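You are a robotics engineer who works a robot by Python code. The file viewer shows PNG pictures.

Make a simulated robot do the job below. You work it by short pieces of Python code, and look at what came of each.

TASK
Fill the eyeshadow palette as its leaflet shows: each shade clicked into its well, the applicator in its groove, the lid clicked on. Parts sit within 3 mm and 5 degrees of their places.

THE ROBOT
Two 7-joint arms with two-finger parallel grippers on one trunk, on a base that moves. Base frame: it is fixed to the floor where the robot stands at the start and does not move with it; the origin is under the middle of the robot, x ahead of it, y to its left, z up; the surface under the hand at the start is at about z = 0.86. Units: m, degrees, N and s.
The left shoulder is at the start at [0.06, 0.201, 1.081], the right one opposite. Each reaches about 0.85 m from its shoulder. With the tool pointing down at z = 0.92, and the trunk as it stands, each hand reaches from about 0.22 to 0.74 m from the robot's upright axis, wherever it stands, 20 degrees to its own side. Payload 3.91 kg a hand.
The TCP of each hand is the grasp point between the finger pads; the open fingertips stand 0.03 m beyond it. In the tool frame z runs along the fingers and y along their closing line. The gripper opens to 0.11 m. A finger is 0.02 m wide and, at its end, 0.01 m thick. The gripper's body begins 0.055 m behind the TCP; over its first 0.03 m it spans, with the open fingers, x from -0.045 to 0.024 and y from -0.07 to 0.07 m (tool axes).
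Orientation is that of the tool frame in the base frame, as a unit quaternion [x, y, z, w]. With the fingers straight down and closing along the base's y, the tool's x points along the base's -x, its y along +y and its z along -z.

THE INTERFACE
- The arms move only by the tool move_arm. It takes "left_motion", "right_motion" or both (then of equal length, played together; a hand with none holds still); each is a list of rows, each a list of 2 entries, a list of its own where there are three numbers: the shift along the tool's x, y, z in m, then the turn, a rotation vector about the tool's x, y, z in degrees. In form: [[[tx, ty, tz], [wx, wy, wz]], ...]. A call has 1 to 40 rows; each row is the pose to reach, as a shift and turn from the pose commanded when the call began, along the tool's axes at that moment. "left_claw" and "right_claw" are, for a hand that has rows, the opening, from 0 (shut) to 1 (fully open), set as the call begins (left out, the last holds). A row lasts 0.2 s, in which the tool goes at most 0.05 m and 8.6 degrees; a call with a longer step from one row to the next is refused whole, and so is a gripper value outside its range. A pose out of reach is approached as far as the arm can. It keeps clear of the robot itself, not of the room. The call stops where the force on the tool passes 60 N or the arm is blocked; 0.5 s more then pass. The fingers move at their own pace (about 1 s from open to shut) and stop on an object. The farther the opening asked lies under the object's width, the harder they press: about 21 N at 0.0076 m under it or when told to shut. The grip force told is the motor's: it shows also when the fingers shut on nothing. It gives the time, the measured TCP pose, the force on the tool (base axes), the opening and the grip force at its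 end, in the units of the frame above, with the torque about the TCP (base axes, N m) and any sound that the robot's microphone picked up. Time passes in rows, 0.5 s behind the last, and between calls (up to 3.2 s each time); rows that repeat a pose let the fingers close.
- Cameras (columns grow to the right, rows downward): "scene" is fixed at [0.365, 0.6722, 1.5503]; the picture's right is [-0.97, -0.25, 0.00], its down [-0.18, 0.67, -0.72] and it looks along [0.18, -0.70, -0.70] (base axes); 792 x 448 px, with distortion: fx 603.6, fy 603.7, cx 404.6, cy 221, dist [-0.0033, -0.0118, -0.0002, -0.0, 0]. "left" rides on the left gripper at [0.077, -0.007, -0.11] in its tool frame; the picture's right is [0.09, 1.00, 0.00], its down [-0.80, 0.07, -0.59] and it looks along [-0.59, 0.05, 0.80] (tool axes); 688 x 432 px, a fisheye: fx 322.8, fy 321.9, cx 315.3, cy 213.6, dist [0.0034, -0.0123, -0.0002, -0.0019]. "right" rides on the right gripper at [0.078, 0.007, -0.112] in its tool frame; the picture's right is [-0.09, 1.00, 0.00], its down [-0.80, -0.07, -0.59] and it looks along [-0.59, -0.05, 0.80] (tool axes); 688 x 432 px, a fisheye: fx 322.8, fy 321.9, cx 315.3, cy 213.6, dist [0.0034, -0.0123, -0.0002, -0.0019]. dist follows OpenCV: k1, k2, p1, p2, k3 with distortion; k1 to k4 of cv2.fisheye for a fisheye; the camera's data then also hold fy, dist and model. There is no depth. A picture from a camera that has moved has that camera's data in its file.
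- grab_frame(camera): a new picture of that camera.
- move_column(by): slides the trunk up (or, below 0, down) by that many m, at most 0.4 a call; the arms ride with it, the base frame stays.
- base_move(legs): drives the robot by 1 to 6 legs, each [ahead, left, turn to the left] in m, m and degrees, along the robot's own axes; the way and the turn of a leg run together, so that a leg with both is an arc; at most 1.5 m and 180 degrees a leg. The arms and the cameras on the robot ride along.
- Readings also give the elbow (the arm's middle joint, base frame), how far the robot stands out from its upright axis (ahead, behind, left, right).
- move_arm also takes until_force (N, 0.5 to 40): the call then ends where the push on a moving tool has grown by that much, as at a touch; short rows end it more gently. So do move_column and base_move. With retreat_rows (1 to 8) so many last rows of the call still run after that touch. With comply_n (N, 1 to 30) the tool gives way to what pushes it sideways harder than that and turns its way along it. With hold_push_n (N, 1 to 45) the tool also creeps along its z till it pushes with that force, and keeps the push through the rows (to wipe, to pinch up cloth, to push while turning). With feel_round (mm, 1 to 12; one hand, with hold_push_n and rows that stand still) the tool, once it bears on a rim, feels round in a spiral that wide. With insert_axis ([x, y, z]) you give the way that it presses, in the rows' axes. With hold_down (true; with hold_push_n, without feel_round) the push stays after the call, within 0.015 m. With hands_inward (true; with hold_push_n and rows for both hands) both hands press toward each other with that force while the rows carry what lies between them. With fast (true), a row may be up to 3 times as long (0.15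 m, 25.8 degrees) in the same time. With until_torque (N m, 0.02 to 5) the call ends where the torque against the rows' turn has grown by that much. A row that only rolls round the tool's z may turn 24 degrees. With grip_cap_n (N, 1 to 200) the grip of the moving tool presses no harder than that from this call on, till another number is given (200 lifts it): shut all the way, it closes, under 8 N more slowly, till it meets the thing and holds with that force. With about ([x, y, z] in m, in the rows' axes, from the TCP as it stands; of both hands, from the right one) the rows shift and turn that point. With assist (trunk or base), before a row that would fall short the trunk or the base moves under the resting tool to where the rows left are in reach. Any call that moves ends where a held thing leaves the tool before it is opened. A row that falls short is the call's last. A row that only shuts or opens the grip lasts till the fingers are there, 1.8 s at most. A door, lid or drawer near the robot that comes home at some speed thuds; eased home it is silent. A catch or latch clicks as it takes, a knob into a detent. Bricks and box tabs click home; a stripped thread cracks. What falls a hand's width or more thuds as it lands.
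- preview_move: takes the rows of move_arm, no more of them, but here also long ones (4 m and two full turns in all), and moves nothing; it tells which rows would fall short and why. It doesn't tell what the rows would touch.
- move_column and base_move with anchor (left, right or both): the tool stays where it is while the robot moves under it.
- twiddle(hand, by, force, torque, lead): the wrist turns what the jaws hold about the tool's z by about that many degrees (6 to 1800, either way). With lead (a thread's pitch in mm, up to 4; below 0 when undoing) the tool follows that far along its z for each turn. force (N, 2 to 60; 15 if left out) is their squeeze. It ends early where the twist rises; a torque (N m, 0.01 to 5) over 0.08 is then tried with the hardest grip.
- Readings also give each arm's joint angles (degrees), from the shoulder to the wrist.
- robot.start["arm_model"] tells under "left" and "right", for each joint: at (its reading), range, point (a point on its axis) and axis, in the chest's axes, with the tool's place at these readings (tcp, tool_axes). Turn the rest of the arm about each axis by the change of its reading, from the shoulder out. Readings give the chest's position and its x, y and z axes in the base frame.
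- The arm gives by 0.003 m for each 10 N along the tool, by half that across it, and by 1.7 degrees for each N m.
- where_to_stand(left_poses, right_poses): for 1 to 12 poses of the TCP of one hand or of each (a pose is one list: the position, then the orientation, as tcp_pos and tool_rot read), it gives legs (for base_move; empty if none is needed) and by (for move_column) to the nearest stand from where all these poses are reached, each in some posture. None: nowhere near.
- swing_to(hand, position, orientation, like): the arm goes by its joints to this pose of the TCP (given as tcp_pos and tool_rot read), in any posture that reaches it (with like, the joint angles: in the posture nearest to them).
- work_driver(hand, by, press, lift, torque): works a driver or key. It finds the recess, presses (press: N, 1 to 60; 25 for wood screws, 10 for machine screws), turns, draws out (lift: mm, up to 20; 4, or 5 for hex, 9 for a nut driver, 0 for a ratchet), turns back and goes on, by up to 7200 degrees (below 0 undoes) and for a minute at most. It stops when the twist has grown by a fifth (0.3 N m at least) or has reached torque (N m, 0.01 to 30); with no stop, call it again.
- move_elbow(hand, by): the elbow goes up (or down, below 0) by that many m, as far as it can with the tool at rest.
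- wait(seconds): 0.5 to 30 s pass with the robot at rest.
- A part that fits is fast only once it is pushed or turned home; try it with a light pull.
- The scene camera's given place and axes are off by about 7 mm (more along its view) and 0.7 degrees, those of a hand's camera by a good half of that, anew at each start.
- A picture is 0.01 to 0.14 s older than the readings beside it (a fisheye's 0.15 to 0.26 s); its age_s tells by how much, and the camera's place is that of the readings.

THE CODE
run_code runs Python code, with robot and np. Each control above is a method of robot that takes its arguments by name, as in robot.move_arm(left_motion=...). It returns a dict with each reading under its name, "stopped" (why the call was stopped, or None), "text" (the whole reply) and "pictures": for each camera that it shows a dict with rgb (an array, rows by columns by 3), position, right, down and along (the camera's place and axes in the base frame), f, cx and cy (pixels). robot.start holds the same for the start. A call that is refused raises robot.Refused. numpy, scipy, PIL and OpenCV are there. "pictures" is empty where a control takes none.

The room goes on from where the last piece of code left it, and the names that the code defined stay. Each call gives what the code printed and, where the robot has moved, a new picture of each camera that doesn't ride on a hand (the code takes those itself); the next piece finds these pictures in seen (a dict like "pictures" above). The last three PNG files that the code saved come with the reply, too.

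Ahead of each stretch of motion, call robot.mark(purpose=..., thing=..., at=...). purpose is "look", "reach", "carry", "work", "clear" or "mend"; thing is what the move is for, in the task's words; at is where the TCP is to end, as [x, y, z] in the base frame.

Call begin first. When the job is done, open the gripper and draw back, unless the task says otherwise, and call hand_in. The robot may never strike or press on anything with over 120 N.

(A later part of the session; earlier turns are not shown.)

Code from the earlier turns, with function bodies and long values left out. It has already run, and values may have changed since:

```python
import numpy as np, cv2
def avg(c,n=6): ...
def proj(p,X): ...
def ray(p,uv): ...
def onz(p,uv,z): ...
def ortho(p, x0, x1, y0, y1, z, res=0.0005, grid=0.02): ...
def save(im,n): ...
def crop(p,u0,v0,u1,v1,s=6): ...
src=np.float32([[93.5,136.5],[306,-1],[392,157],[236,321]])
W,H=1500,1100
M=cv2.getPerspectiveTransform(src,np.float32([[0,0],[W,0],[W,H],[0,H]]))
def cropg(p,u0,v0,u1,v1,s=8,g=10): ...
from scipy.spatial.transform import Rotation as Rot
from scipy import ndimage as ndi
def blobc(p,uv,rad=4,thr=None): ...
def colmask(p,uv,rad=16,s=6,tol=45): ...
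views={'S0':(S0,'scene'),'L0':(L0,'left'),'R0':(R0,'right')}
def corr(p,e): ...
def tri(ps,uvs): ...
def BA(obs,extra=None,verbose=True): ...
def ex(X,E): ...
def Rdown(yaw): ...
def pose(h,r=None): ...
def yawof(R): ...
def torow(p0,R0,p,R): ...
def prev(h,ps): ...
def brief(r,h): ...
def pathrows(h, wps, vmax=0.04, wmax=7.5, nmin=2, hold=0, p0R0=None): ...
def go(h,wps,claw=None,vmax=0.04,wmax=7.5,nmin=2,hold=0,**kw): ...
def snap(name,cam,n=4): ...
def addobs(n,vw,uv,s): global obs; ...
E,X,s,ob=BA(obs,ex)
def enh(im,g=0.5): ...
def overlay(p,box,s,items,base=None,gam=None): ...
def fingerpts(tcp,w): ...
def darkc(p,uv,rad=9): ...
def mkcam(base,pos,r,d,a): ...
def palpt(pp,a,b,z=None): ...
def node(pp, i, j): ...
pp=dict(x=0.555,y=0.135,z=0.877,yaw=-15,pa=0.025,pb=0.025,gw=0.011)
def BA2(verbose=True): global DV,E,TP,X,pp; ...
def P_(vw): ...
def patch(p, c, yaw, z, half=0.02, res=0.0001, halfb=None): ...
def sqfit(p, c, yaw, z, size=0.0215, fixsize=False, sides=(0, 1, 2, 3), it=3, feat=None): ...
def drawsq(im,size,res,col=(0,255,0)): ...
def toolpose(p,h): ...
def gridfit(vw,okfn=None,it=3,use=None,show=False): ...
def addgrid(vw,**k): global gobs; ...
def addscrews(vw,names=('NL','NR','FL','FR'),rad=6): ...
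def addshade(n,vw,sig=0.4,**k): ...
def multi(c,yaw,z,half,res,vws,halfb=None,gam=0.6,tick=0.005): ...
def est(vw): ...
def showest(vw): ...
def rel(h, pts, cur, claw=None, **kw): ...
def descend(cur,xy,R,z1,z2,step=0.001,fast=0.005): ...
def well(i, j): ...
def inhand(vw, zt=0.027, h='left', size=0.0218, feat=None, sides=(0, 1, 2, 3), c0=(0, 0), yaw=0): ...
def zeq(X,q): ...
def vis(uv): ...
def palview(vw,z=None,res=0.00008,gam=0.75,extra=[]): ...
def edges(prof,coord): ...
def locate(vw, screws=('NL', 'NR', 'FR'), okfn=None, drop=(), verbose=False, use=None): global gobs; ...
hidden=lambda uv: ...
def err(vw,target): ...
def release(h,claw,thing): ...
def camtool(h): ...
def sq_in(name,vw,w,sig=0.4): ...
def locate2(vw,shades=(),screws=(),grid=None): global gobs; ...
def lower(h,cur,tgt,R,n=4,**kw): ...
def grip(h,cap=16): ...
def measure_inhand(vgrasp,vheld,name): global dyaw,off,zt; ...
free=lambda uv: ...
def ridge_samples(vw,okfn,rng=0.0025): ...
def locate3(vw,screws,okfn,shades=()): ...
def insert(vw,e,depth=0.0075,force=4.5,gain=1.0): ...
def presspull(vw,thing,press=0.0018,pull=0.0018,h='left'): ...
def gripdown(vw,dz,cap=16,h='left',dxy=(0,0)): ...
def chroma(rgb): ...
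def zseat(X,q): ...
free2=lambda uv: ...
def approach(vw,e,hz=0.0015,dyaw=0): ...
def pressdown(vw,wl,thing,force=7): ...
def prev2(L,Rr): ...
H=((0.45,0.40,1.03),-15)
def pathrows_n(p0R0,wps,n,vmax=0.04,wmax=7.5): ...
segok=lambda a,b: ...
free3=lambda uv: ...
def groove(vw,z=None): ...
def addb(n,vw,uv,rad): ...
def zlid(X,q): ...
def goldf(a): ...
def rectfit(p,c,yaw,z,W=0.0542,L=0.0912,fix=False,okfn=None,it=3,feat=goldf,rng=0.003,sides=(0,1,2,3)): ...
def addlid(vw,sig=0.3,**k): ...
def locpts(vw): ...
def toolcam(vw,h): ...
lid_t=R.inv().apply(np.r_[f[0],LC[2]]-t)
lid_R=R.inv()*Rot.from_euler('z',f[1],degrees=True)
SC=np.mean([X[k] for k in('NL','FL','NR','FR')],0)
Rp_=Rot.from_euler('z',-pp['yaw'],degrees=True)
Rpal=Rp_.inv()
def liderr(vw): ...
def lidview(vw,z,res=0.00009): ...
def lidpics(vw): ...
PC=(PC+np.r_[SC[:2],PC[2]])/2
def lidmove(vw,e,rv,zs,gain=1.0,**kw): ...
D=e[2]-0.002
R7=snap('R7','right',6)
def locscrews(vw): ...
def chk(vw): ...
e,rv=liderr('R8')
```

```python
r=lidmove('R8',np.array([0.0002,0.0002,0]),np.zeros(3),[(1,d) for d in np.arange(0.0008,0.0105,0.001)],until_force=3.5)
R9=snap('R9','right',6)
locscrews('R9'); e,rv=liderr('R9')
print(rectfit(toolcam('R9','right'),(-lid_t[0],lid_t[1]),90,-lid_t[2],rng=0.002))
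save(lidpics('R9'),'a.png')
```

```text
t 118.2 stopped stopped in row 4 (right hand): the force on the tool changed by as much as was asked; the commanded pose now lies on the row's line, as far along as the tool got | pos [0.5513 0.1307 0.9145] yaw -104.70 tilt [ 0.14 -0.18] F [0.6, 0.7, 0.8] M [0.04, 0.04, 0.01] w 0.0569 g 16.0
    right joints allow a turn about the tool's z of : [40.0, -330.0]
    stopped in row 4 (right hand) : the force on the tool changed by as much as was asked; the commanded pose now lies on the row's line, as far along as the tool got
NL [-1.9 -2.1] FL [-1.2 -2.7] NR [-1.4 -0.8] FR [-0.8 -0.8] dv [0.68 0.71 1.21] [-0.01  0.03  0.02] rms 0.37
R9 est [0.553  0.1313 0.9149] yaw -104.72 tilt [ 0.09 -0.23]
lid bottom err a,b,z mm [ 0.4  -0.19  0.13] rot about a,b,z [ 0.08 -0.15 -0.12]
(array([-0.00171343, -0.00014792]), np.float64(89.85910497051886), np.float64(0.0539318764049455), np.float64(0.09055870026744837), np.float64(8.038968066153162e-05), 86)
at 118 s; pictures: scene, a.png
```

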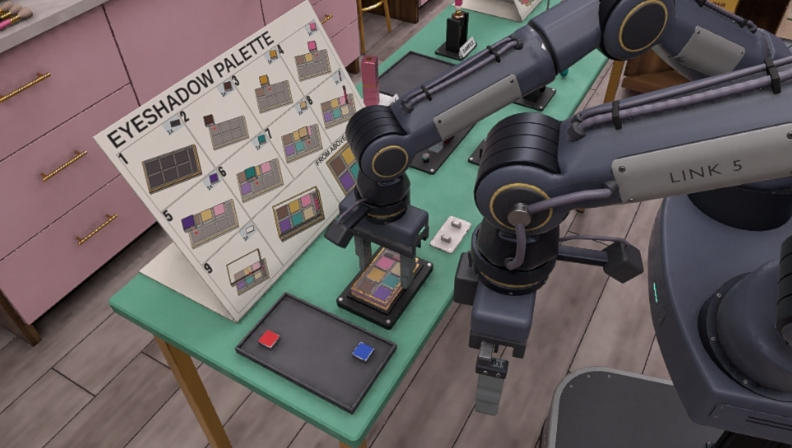

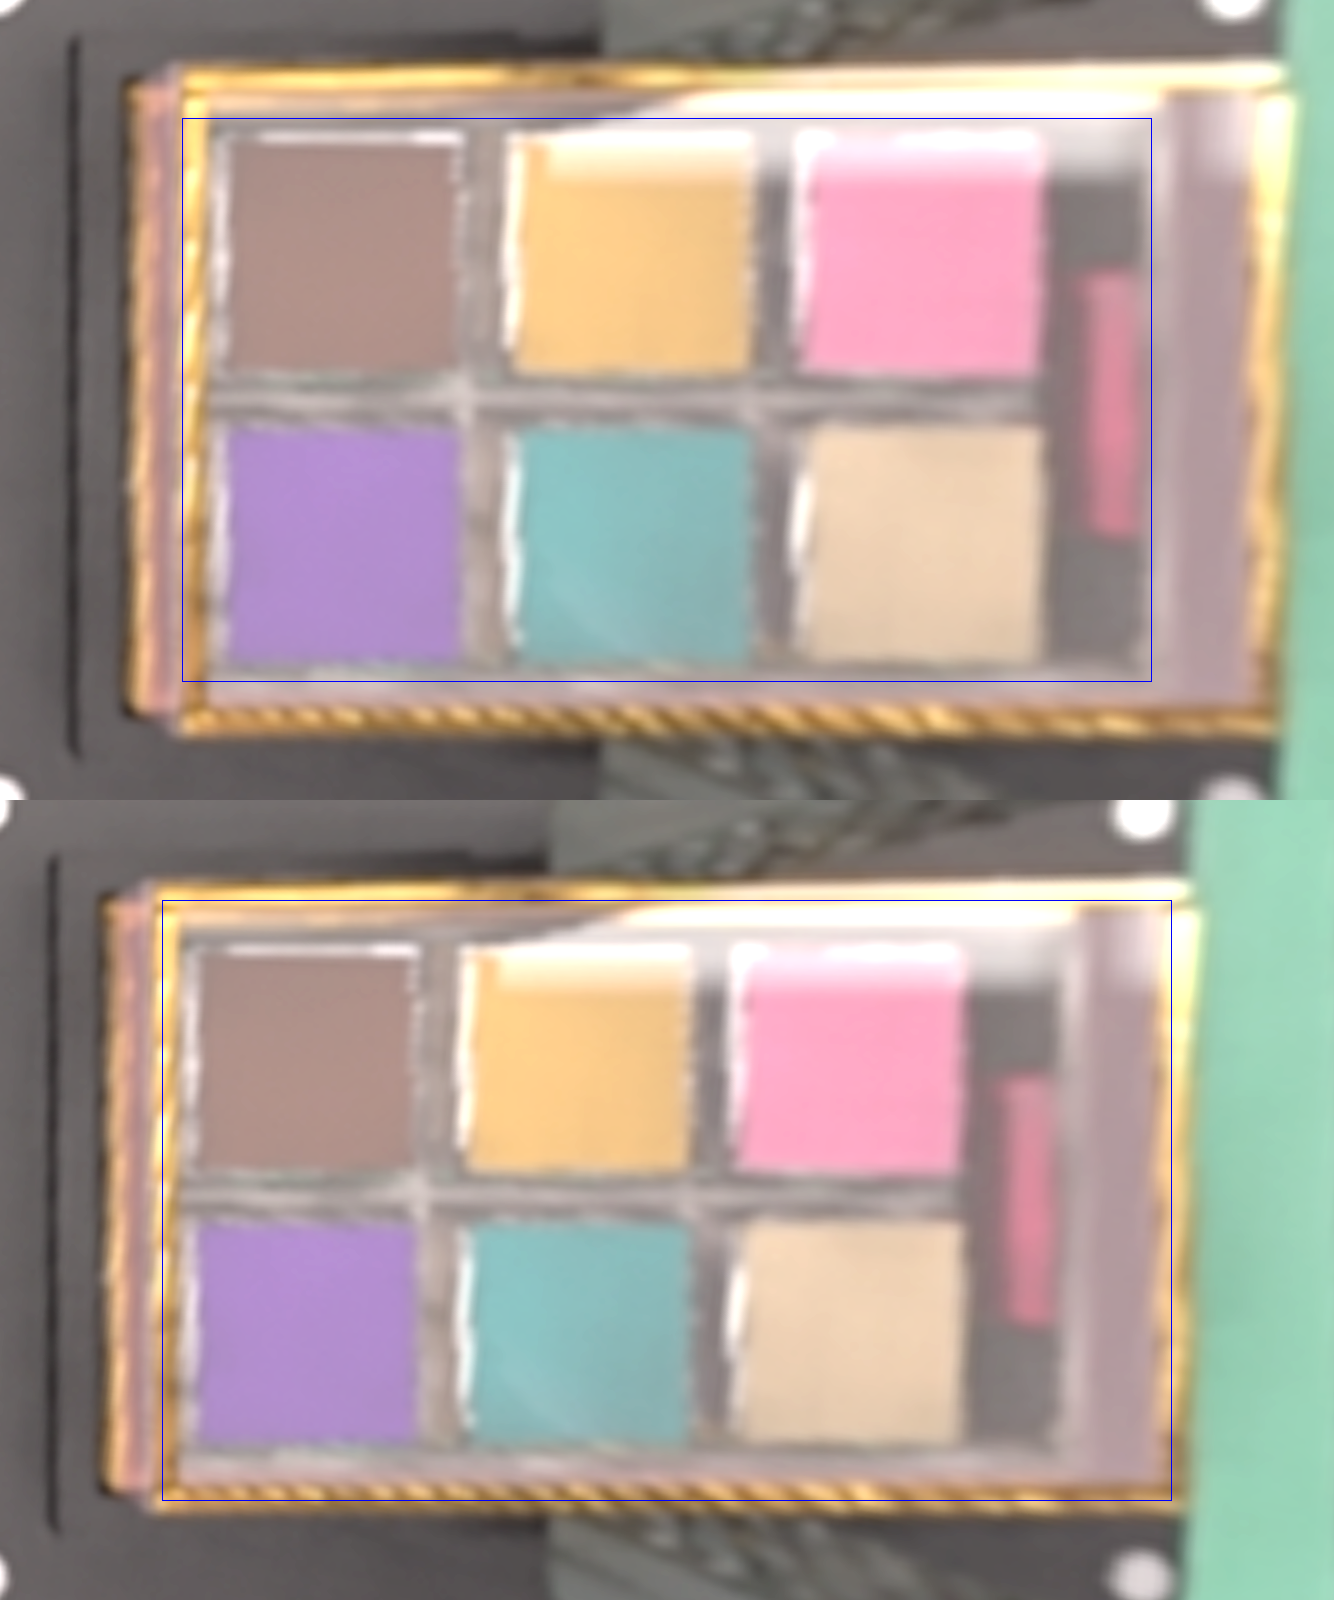

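```python
p=snap('R9b','right',4); locscrews('R9b'); e,rv=liderr('R9b')
save(lidpics('R9b'),'a.png')
save(enh(p['rgb']) if False else cropg(p,150,40,560,400,2),'b.png')
S=snap('S9b','scene',6); save(cropg(S,330,235,440,335,7),'c.png')
```

```text
NL [-1.9 -2.1] FL [-1.2 -2.7] NR [-1.4 -0.8] FR [-0.8 -0.8] dv [0.69 0.71 1.21] [-0.01  0.03  0.02] rms 0.37
R9b est [0.553  0.1313 0.9149] yaw -104.72 tilt [ 0.09 -0.23]
lid bottom err a,b,z mm [ 0.4  -0.19  0.13] rot about a,b,z [ 0.08 -0.15 -0.12]
at 118 s; pictures: a.png, b.png, c.png
```

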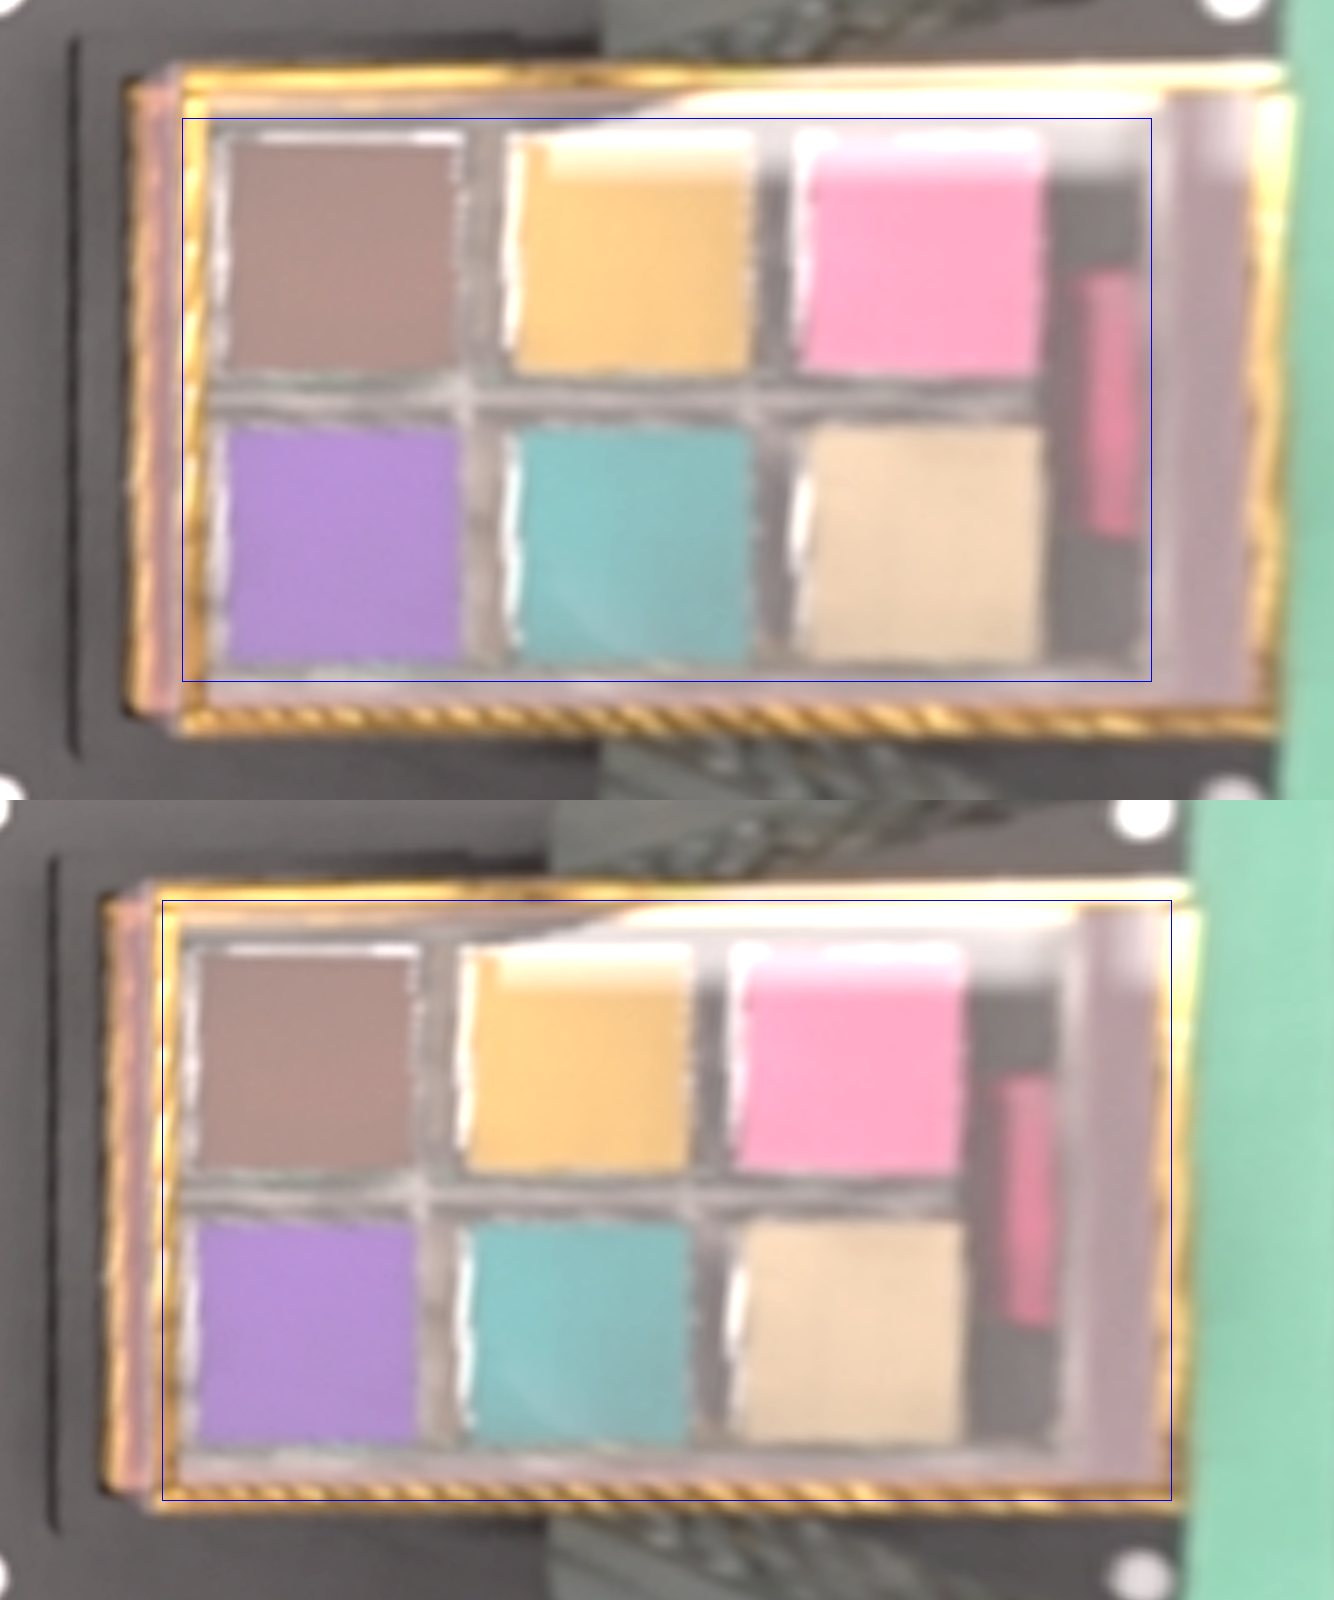

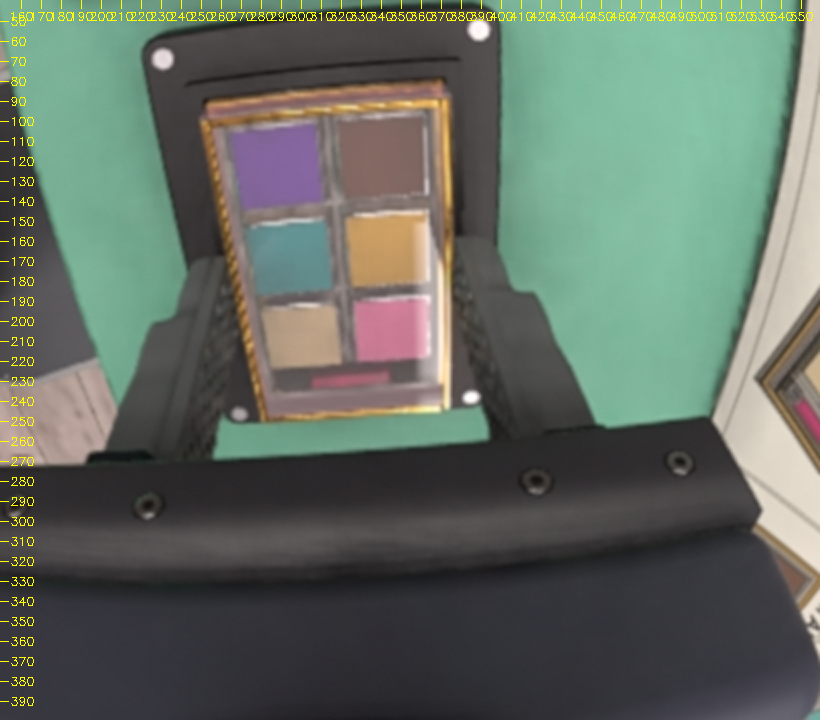

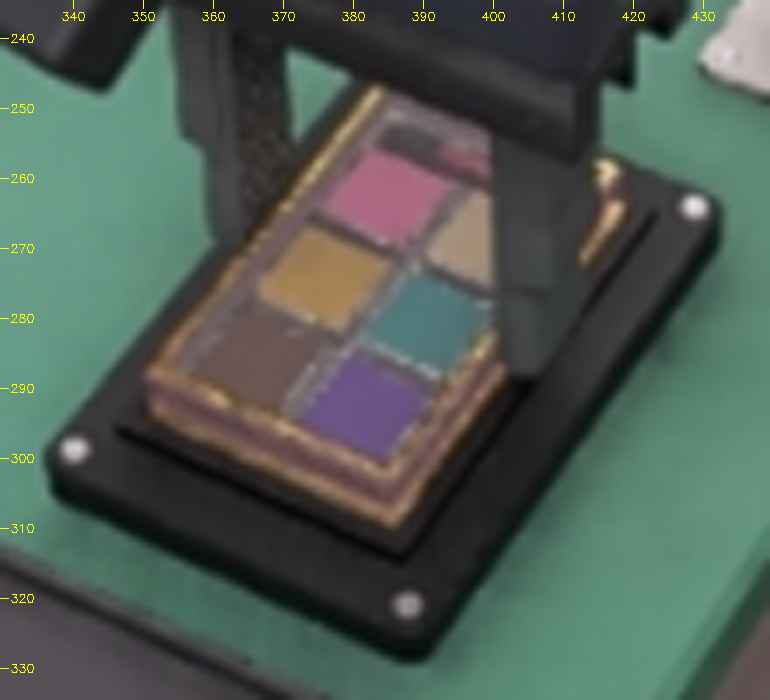

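```python
robot.mark(purpose='work',thing='lid',at=[0.5526,0.1315,0.911])
r=lidmove('R9b',np.array([0.0005,-0.0002,0]),np.zeros(3),[(1,-0.0002),(1,0.0)]+[(1,d) for d in np.arange(0.0008,0.009,0.001)],until_force=6)
print(r['text'][-600:] if 'heard' in r['text'] else '')
p=snap('R10','right',4); locscrews('R10'); e,rv=liderr('R10')
save(lidpics('R10'),'a.png')
```

```text
t 120.0 stopped stopped in row 7 (right hand): the force on the tool changed by as much as was asked; the commanded pose now lies on the row's line, as far along as the tool got | pos [0.5509 0.1308 0.9145] yaw -104.70 tilt [ 0.14 -0.18] F [0.1, 0.3, 0.6] M [0.03, 0.03, -0.02] w 0.0569 g 16.0
    right joints allow a turn about the tool's z of : [40.0, -330.0]
    stopped in row 7 (right hand) : the force on the tool changed by as much as was asked; the commanded pose now lies on the row's line, as far along as the tool got

NL [-2. -2.] FL [-1.2 -2.5] NR [-1.3 -0.8] FR [-0.7 -0.7] dv [0.72 0.6  1.24] [-0.02  0.01  0.03] rms 0.28
R10 est [0.5526 0.1314 0.9148] yaw -104.75 tilt [ 0.09 -0.24]
lid bottom err a,b,z mm [-0.   -0.17  0.06] rot about a,b,z [ 0.06 -0.15 -0.14]
at 120 s; pictures: scene, a.png
```

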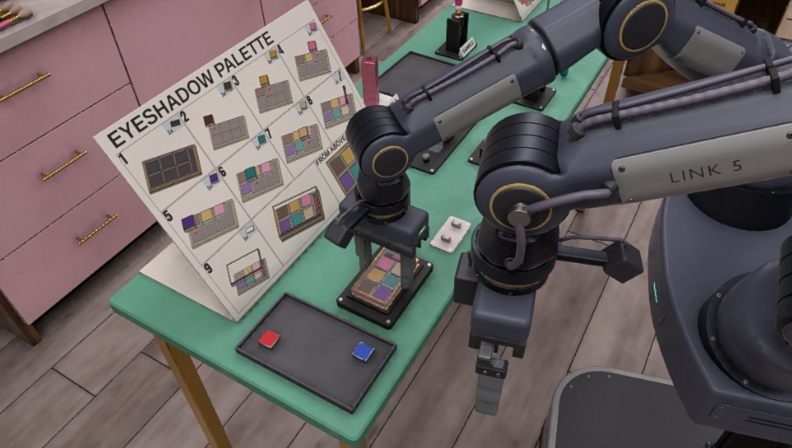

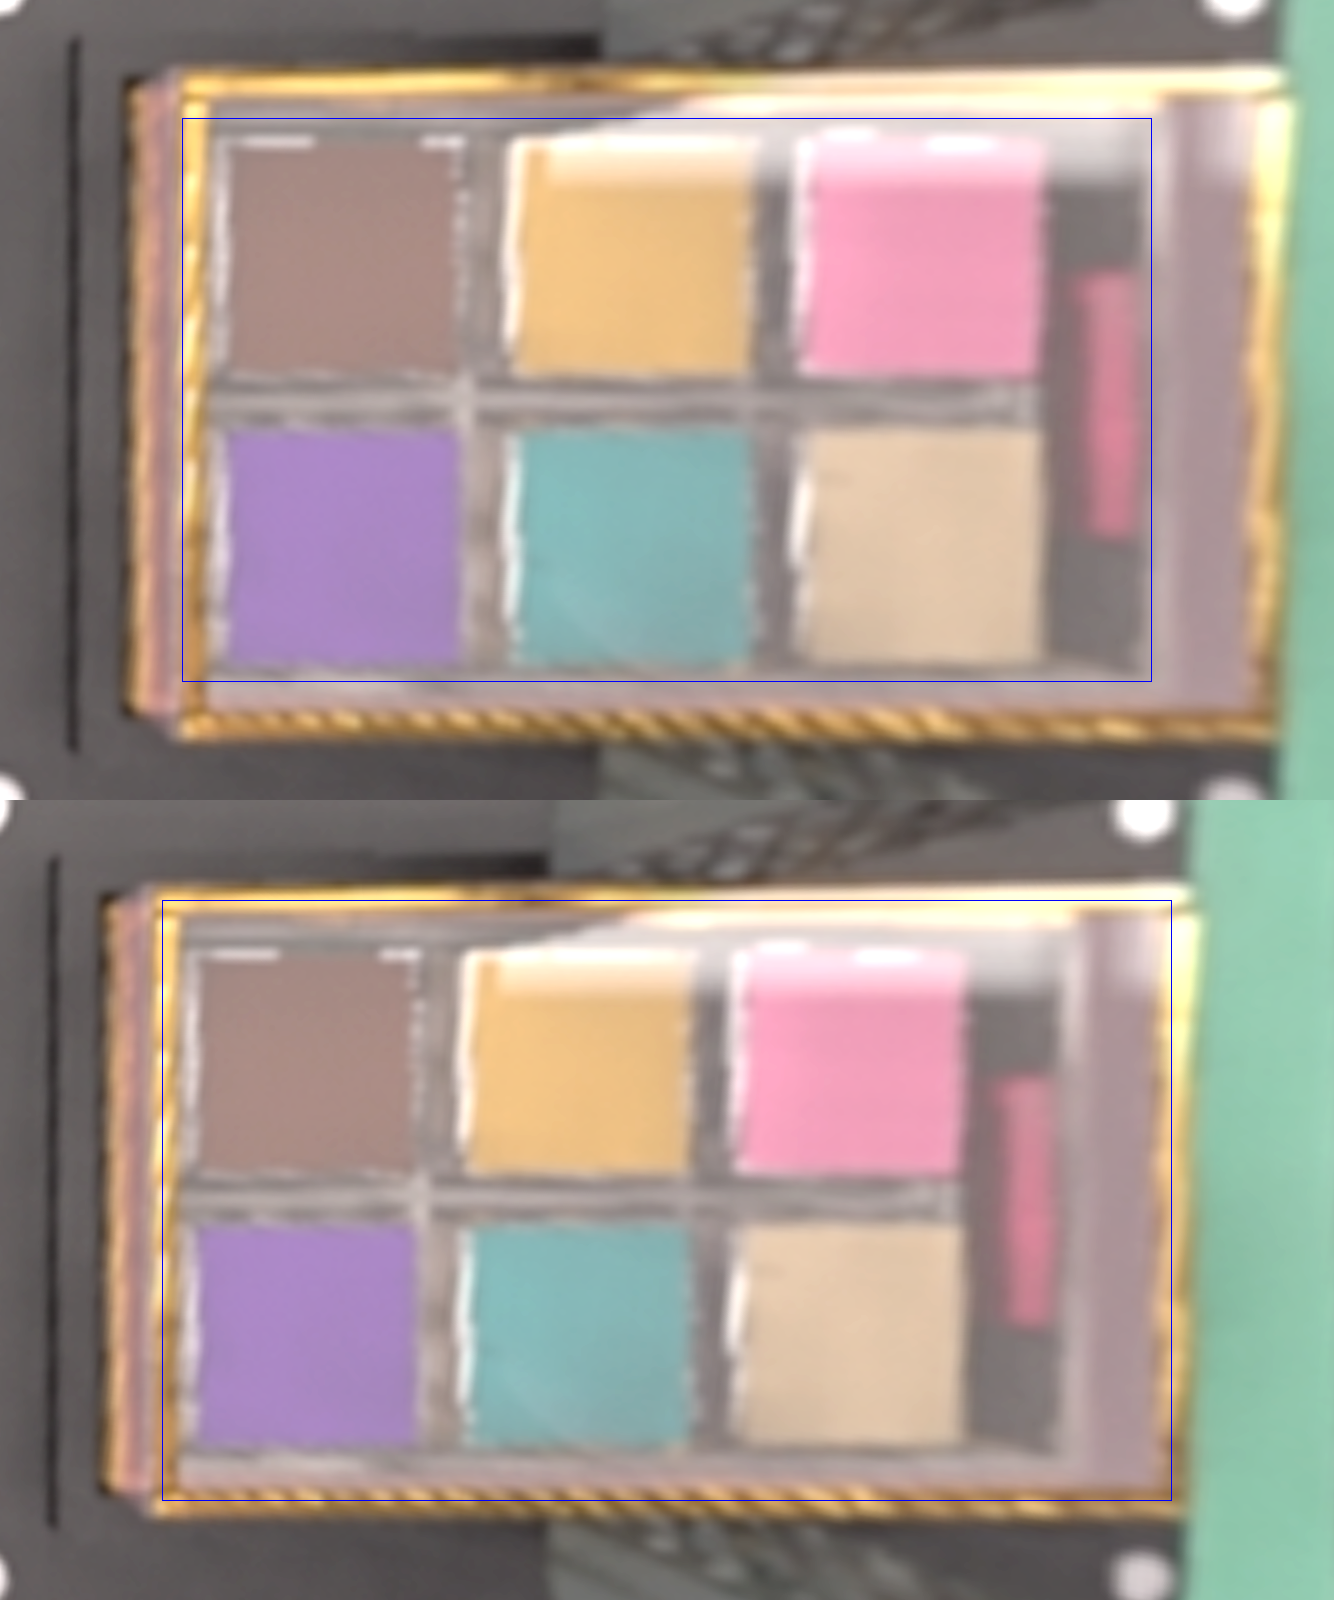

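```python
print([(k,v[1]) for k,v in views.items()])
S=snap('S10','scene',8)
ks=[k for k,v in views.items() if v[1]=='scene']
print(ks)
print(pp, lid_t, lid_R.as_euler('xyz',degrees=True))
save(np.hstack([cropg(views[ks[0]][0],335,270,415,335,10),cropg(S,335,270,415,335,10)]),'a.png')
save(cropg(S,200,170,340,310,8),'b.png')
```

```text
[('S0', 'scene'), ('L0', 'left'), ('R0', 'right'), ('L1', 'left'), ('L2', 'left'), ('L3', 'left'), ('L4', 'left'), ('L5', 'left'), ('L6', 'left'), ('S1', 'scene'), ('L7', 'left'), ('L8', 'left'), ('L9', 'left'), ('L10', 'left'), ('L11', 'left'), ('L12', 'left'), ('L13', 'left'), ('L14', 'left'), ('L15', 'left'), ('L16', 'left'), ('L17', 'left'), ('L18', 'left'), ('L19', 'left'), ('L20', 'left'), ('L21', 'left'), ('L22', 'left'), ('L22b', 'left'), ('L23', 'left'), ('L24', 'left'), ('S2', 'scene'), ('L25', 'left'), ('L26', 'left'), ('L27', 'left'), ('L28', 'left'), ('L29', 'left'), ('L30', 'left'), ('L31', 'left'), ('L32', 'left'), ('L33', 'left'), ('L34', 'left'), ('L35', 'left'), ('S3', 'scene'), ('L36', 'left'), ('L37', 'left'), ('L38', 'left'), ('L39', 'left'), ('L40', 'left'), ('L41', 'left'), ('L42', 'left'), ('L43', 'left'), ('L44', 'left'), ('L45', 'left'), ('L46', 'left'), ('S4', 'scene'), ('R1', 'right'), ('L47', 'left'), ('R2', 'right'), ('S5', 'scene'), ('L48', 'left'), ('S6', 'scene'), ('L49', 'left'), ('L50', 'left'), ('L51', 'left'), ('L52', 'left'), ('L53', 'left'), ('S7', 'scene'), ('L54', 'left'), ('R3', 'right'), ('S8', 'scene'), ('R4', 'right'), ('L55', 'left'), ('S9', 'scene'), ('R5', 'right'), ('R6', 'right'), ('R7', 'right'), ('R8', 'right'), ('R9', 'right'), ('R9b', 'right'), ('S9b', 'scene'), ('R10', 'right')]
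['S0', 'S1', 'S2', 'S3', 'S4', 'S5', 'S6', 'S7', 'S8', 'S9', 'S9b', 'S10']
{'x': np.float64(0.5544730705195975), 'y': np.float64(0.13870859632097804), 'z': np.float64(0.8804645051605963), 'yaw': np.float64(-14.731093443377473), 'pa': np.float64(0.025294042963358562), 'pb': np.float64(0.025259638494752625), 'gw': np.float64(0.01169092036589126)} [ 1.67936350e-03 -3.32191826e-05  2.53070121e-02] [-1.79728290e+02  4.53697196e-03  9.01270155e+01]
at 120 s; pictures: a.png, b.png
```

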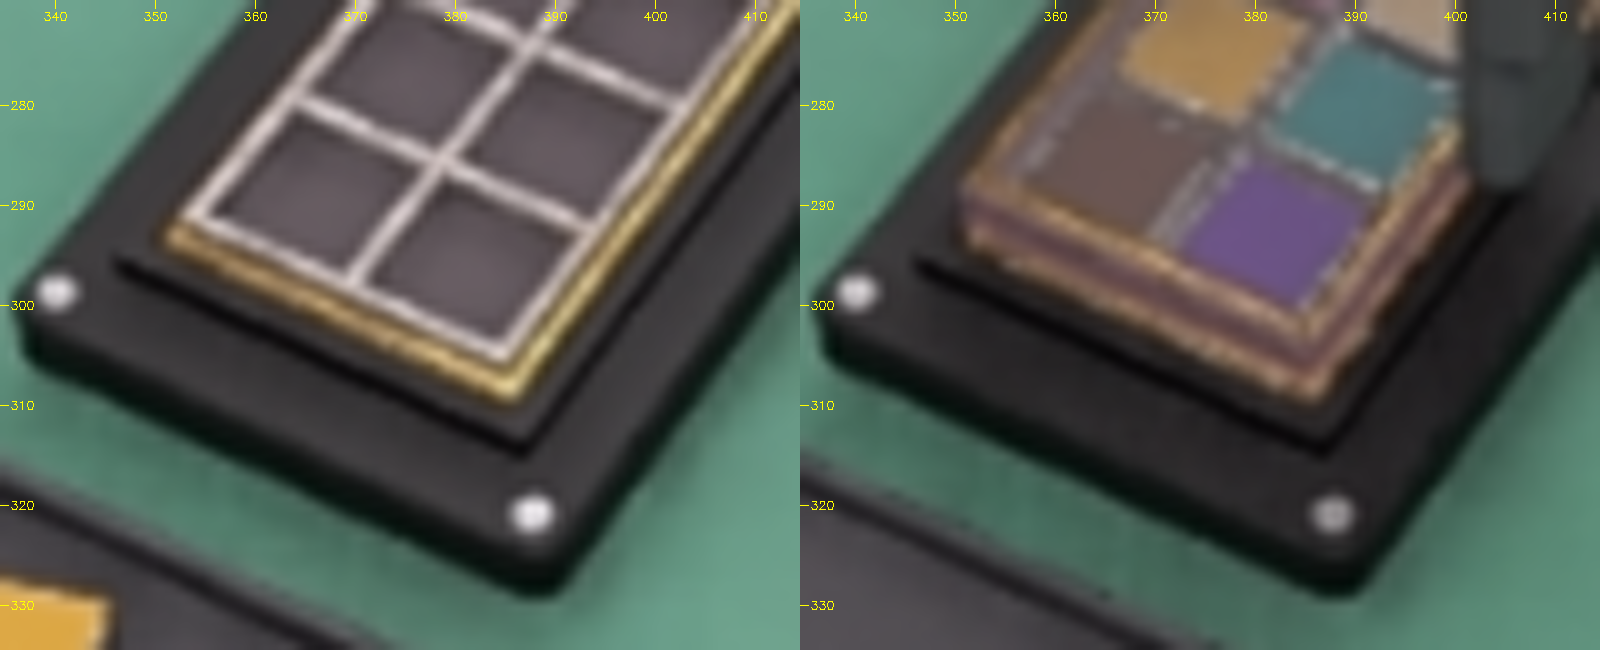

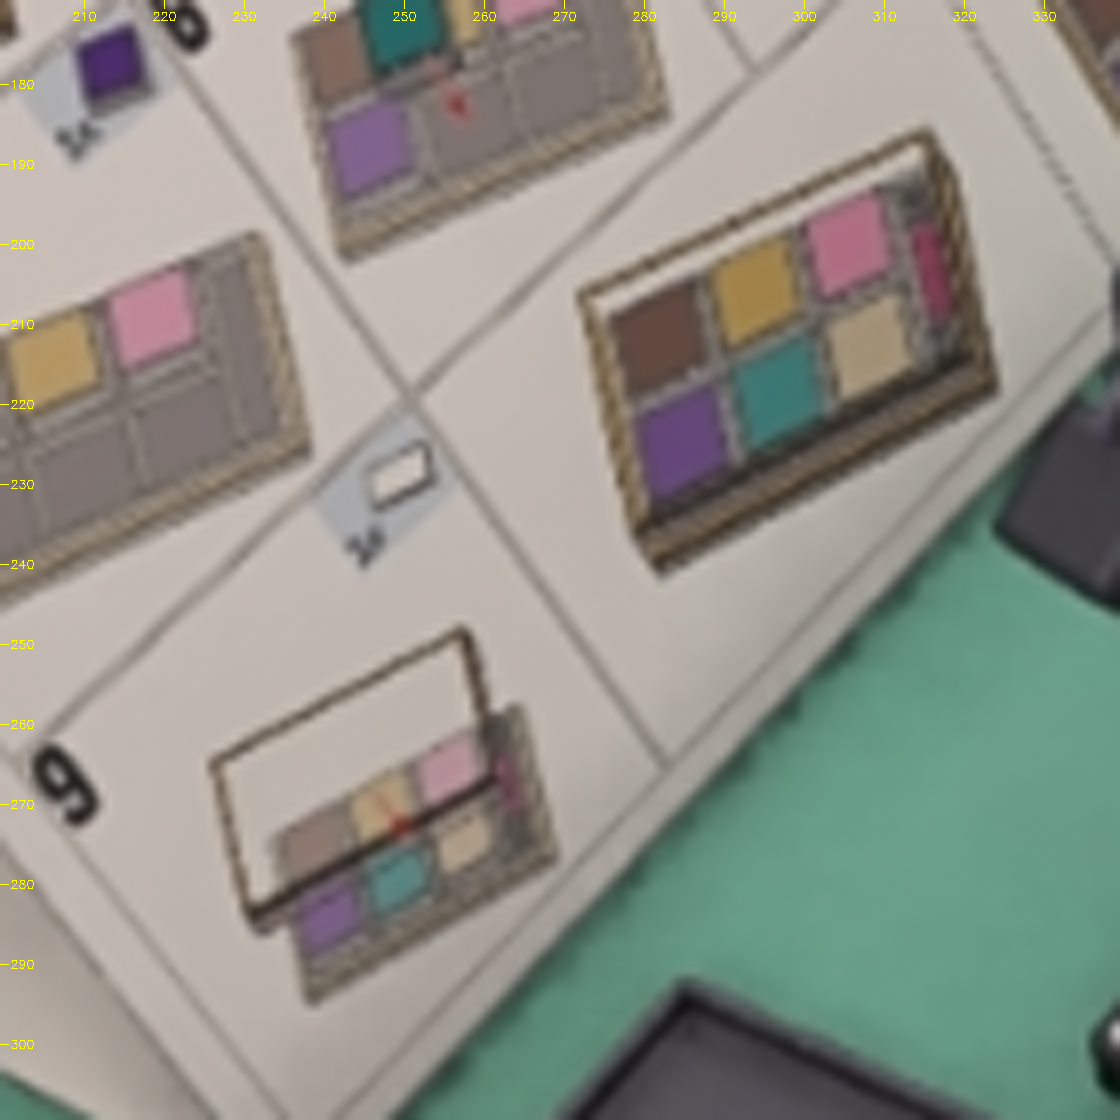

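```python
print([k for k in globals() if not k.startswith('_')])
ims=[]
for k in ['L1','L2','L3','R1','R2','R3','R4','L55','R5']:
    im=views[k][0]['rgb']; im=np.clip(im,0,255).astype(np.uint8); im=cv2.resize(im,(516,324)).copy(); cv2.putText(im,k,(5,20),0,0.7,(255,0,0),2); ims.append(im)
save(np.vstack([np.hstack(ims[i:i+3]) for i in (0,3,6)]),'a.png')
```

```text
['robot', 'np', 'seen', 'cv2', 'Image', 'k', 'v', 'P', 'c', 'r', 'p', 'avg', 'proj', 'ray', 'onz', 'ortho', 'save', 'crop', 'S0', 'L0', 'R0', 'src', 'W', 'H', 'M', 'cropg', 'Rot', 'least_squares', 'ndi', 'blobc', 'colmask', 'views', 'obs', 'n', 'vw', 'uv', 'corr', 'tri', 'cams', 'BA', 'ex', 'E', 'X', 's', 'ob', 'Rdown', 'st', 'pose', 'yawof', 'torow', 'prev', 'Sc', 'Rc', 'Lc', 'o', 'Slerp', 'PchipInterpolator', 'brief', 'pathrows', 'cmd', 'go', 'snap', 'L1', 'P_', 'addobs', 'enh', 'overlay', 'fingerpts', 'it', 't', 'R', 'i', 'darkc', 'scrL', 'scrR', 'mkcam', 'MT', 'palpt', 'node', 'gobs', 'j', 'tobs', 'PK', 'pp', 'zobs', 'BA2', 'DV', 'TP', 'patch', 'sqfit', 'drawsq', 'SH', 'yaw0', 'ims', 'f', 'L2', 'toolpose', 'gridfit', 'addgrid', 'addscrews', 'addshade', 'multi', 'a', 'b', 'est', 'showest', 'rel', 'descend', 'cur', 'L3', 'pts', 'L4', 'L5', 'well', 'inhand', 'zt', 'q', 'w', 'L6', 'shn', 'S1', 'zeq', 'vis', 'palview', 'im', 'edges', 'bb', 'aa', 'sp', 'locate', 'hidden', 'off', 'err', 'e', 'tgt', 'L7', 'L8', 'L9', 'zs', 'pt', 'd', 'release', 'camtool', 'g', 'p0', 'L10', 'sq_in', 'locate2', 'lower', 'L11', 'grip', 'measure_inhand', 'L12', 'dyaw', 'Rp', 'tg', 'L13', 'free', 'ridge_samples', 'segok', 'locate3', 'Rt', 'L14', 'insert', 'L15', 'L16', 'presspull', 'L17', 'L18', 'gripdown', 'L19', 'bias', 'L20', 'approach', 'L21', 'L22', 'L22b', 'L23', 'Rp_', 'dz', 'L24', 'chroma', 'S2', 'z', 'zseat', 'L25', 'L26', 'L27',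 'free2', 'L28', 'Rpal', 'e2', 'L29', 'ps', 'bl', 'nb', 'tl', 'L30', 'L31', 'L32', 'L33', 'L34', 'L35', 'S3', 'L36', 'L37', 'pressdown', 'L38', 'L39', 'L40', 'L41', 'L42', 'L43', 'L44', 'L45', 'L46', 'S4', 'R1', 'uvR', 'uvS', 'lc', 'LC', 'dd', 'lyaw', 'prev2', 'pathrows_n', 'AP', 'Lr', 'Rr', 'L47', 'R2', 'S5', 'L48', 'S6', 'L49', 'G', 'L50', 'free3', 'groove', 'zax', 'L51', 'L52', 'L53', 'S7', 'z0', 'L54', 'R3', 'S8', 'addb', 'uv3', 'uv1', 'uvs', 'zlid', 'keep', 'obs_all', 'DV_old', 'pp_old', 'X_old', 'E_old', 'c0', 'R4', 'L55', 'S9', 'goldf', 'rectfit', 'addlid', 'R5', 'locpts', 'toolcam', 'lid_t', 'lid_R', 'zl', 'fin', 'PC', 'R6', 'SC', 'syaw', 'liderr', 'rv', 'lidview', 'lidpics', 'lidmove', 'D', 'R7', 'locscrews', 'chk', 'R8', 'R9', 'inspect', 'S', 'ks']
at 120 s; pictures: a.png
```

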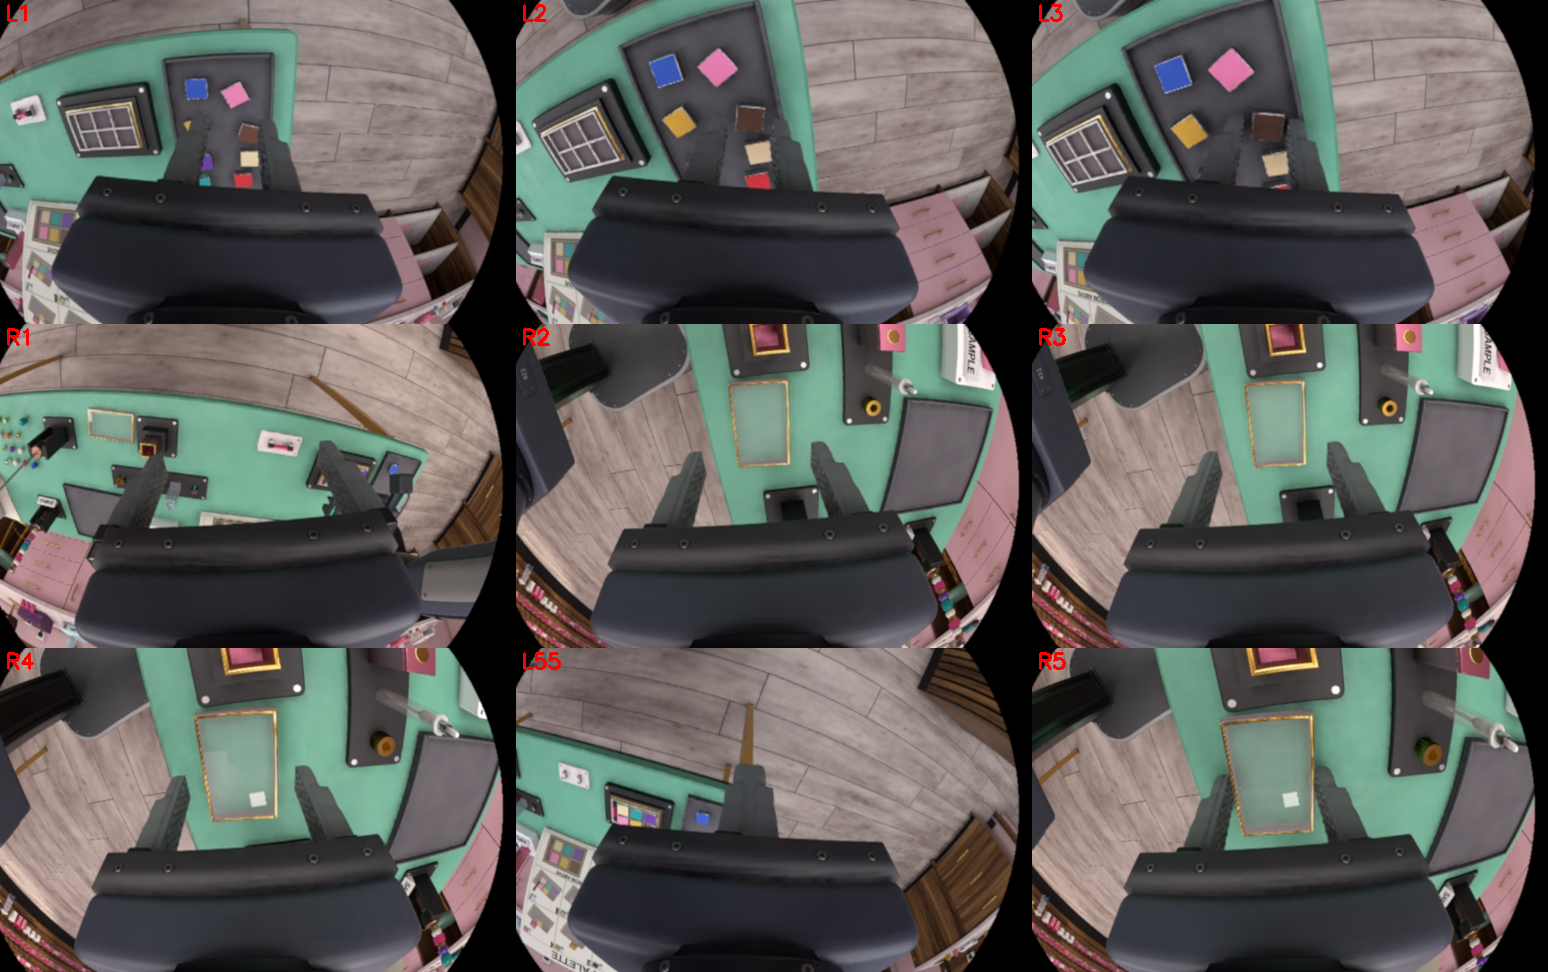

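```python
Sa=avg('scene',16)
img=np.clip(Sa['rgb'],0,255).astype(np.float32)
print(src,W,H)
S0img=np.clip(views['S0'][0]['rgb'],0,255).astype(np.float32)
sc=3
Ms=np.diag([sc,sc,1])@M
big=cv2.warpPerspective(img,Ms,(int(W*sc),int(H*sc)),flags=cv2.INTER_LANCZOS4)
print(big.shape)
save(np.clip(cv2.resize(big,None,fx=0.4,fy=0.4),0,255).astype(np.uint8),'a.png')
p=views['R10'][0]
save(cropg(p,480,20,688,400,3),'b.png')
```

```text
[[ 93.5 136.5]
 [306.   -1. ]
 [392.  157. ]
 [236.  321. ]] 1500 ((0.45, 0.4, 1.03), -15)
Traceback (most recent call last):
  File "code100", line 7, in <module>
    big=cv2.warpPerspective(img,Ms,(int(W*sc),int(H*sc)),flags=cv2.INTER_LANCZOS4)
                                              ~~~^^^^^^
TypeError: int() argument must be a string, a bytes-like object or a real number, not 'tuple'
at 120 s; pictures: none, as the robot has not moved
```

```python
Wl,Hl=2400,2000
Ml=cv2.getPerspectiveTransform(np.float32(src),np.float32([[0,0],[Wl,0],[Wl,Hl],[0,Hl]]))
big=cv2.warpPerspective(img,Ml,(Wl,Hl),flags=cv2.INTER_LANCZOS4)
save(np.clip(cv2.resize(big,None,fx=0.5,fy=0.5),0,255).astype(np.uint8),'a.png')
p=views['R10'][0]
save(cropg(p,480,20,688,400,3),'b.png')
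save(np.clip(cv2.resize(big[1350:2000,0:1500],None,fx=1,fy=1),0,255).astype(np.uint8),'c.png')
```

```text
at 120 s; pictures: a.png, b.png, c.png
```

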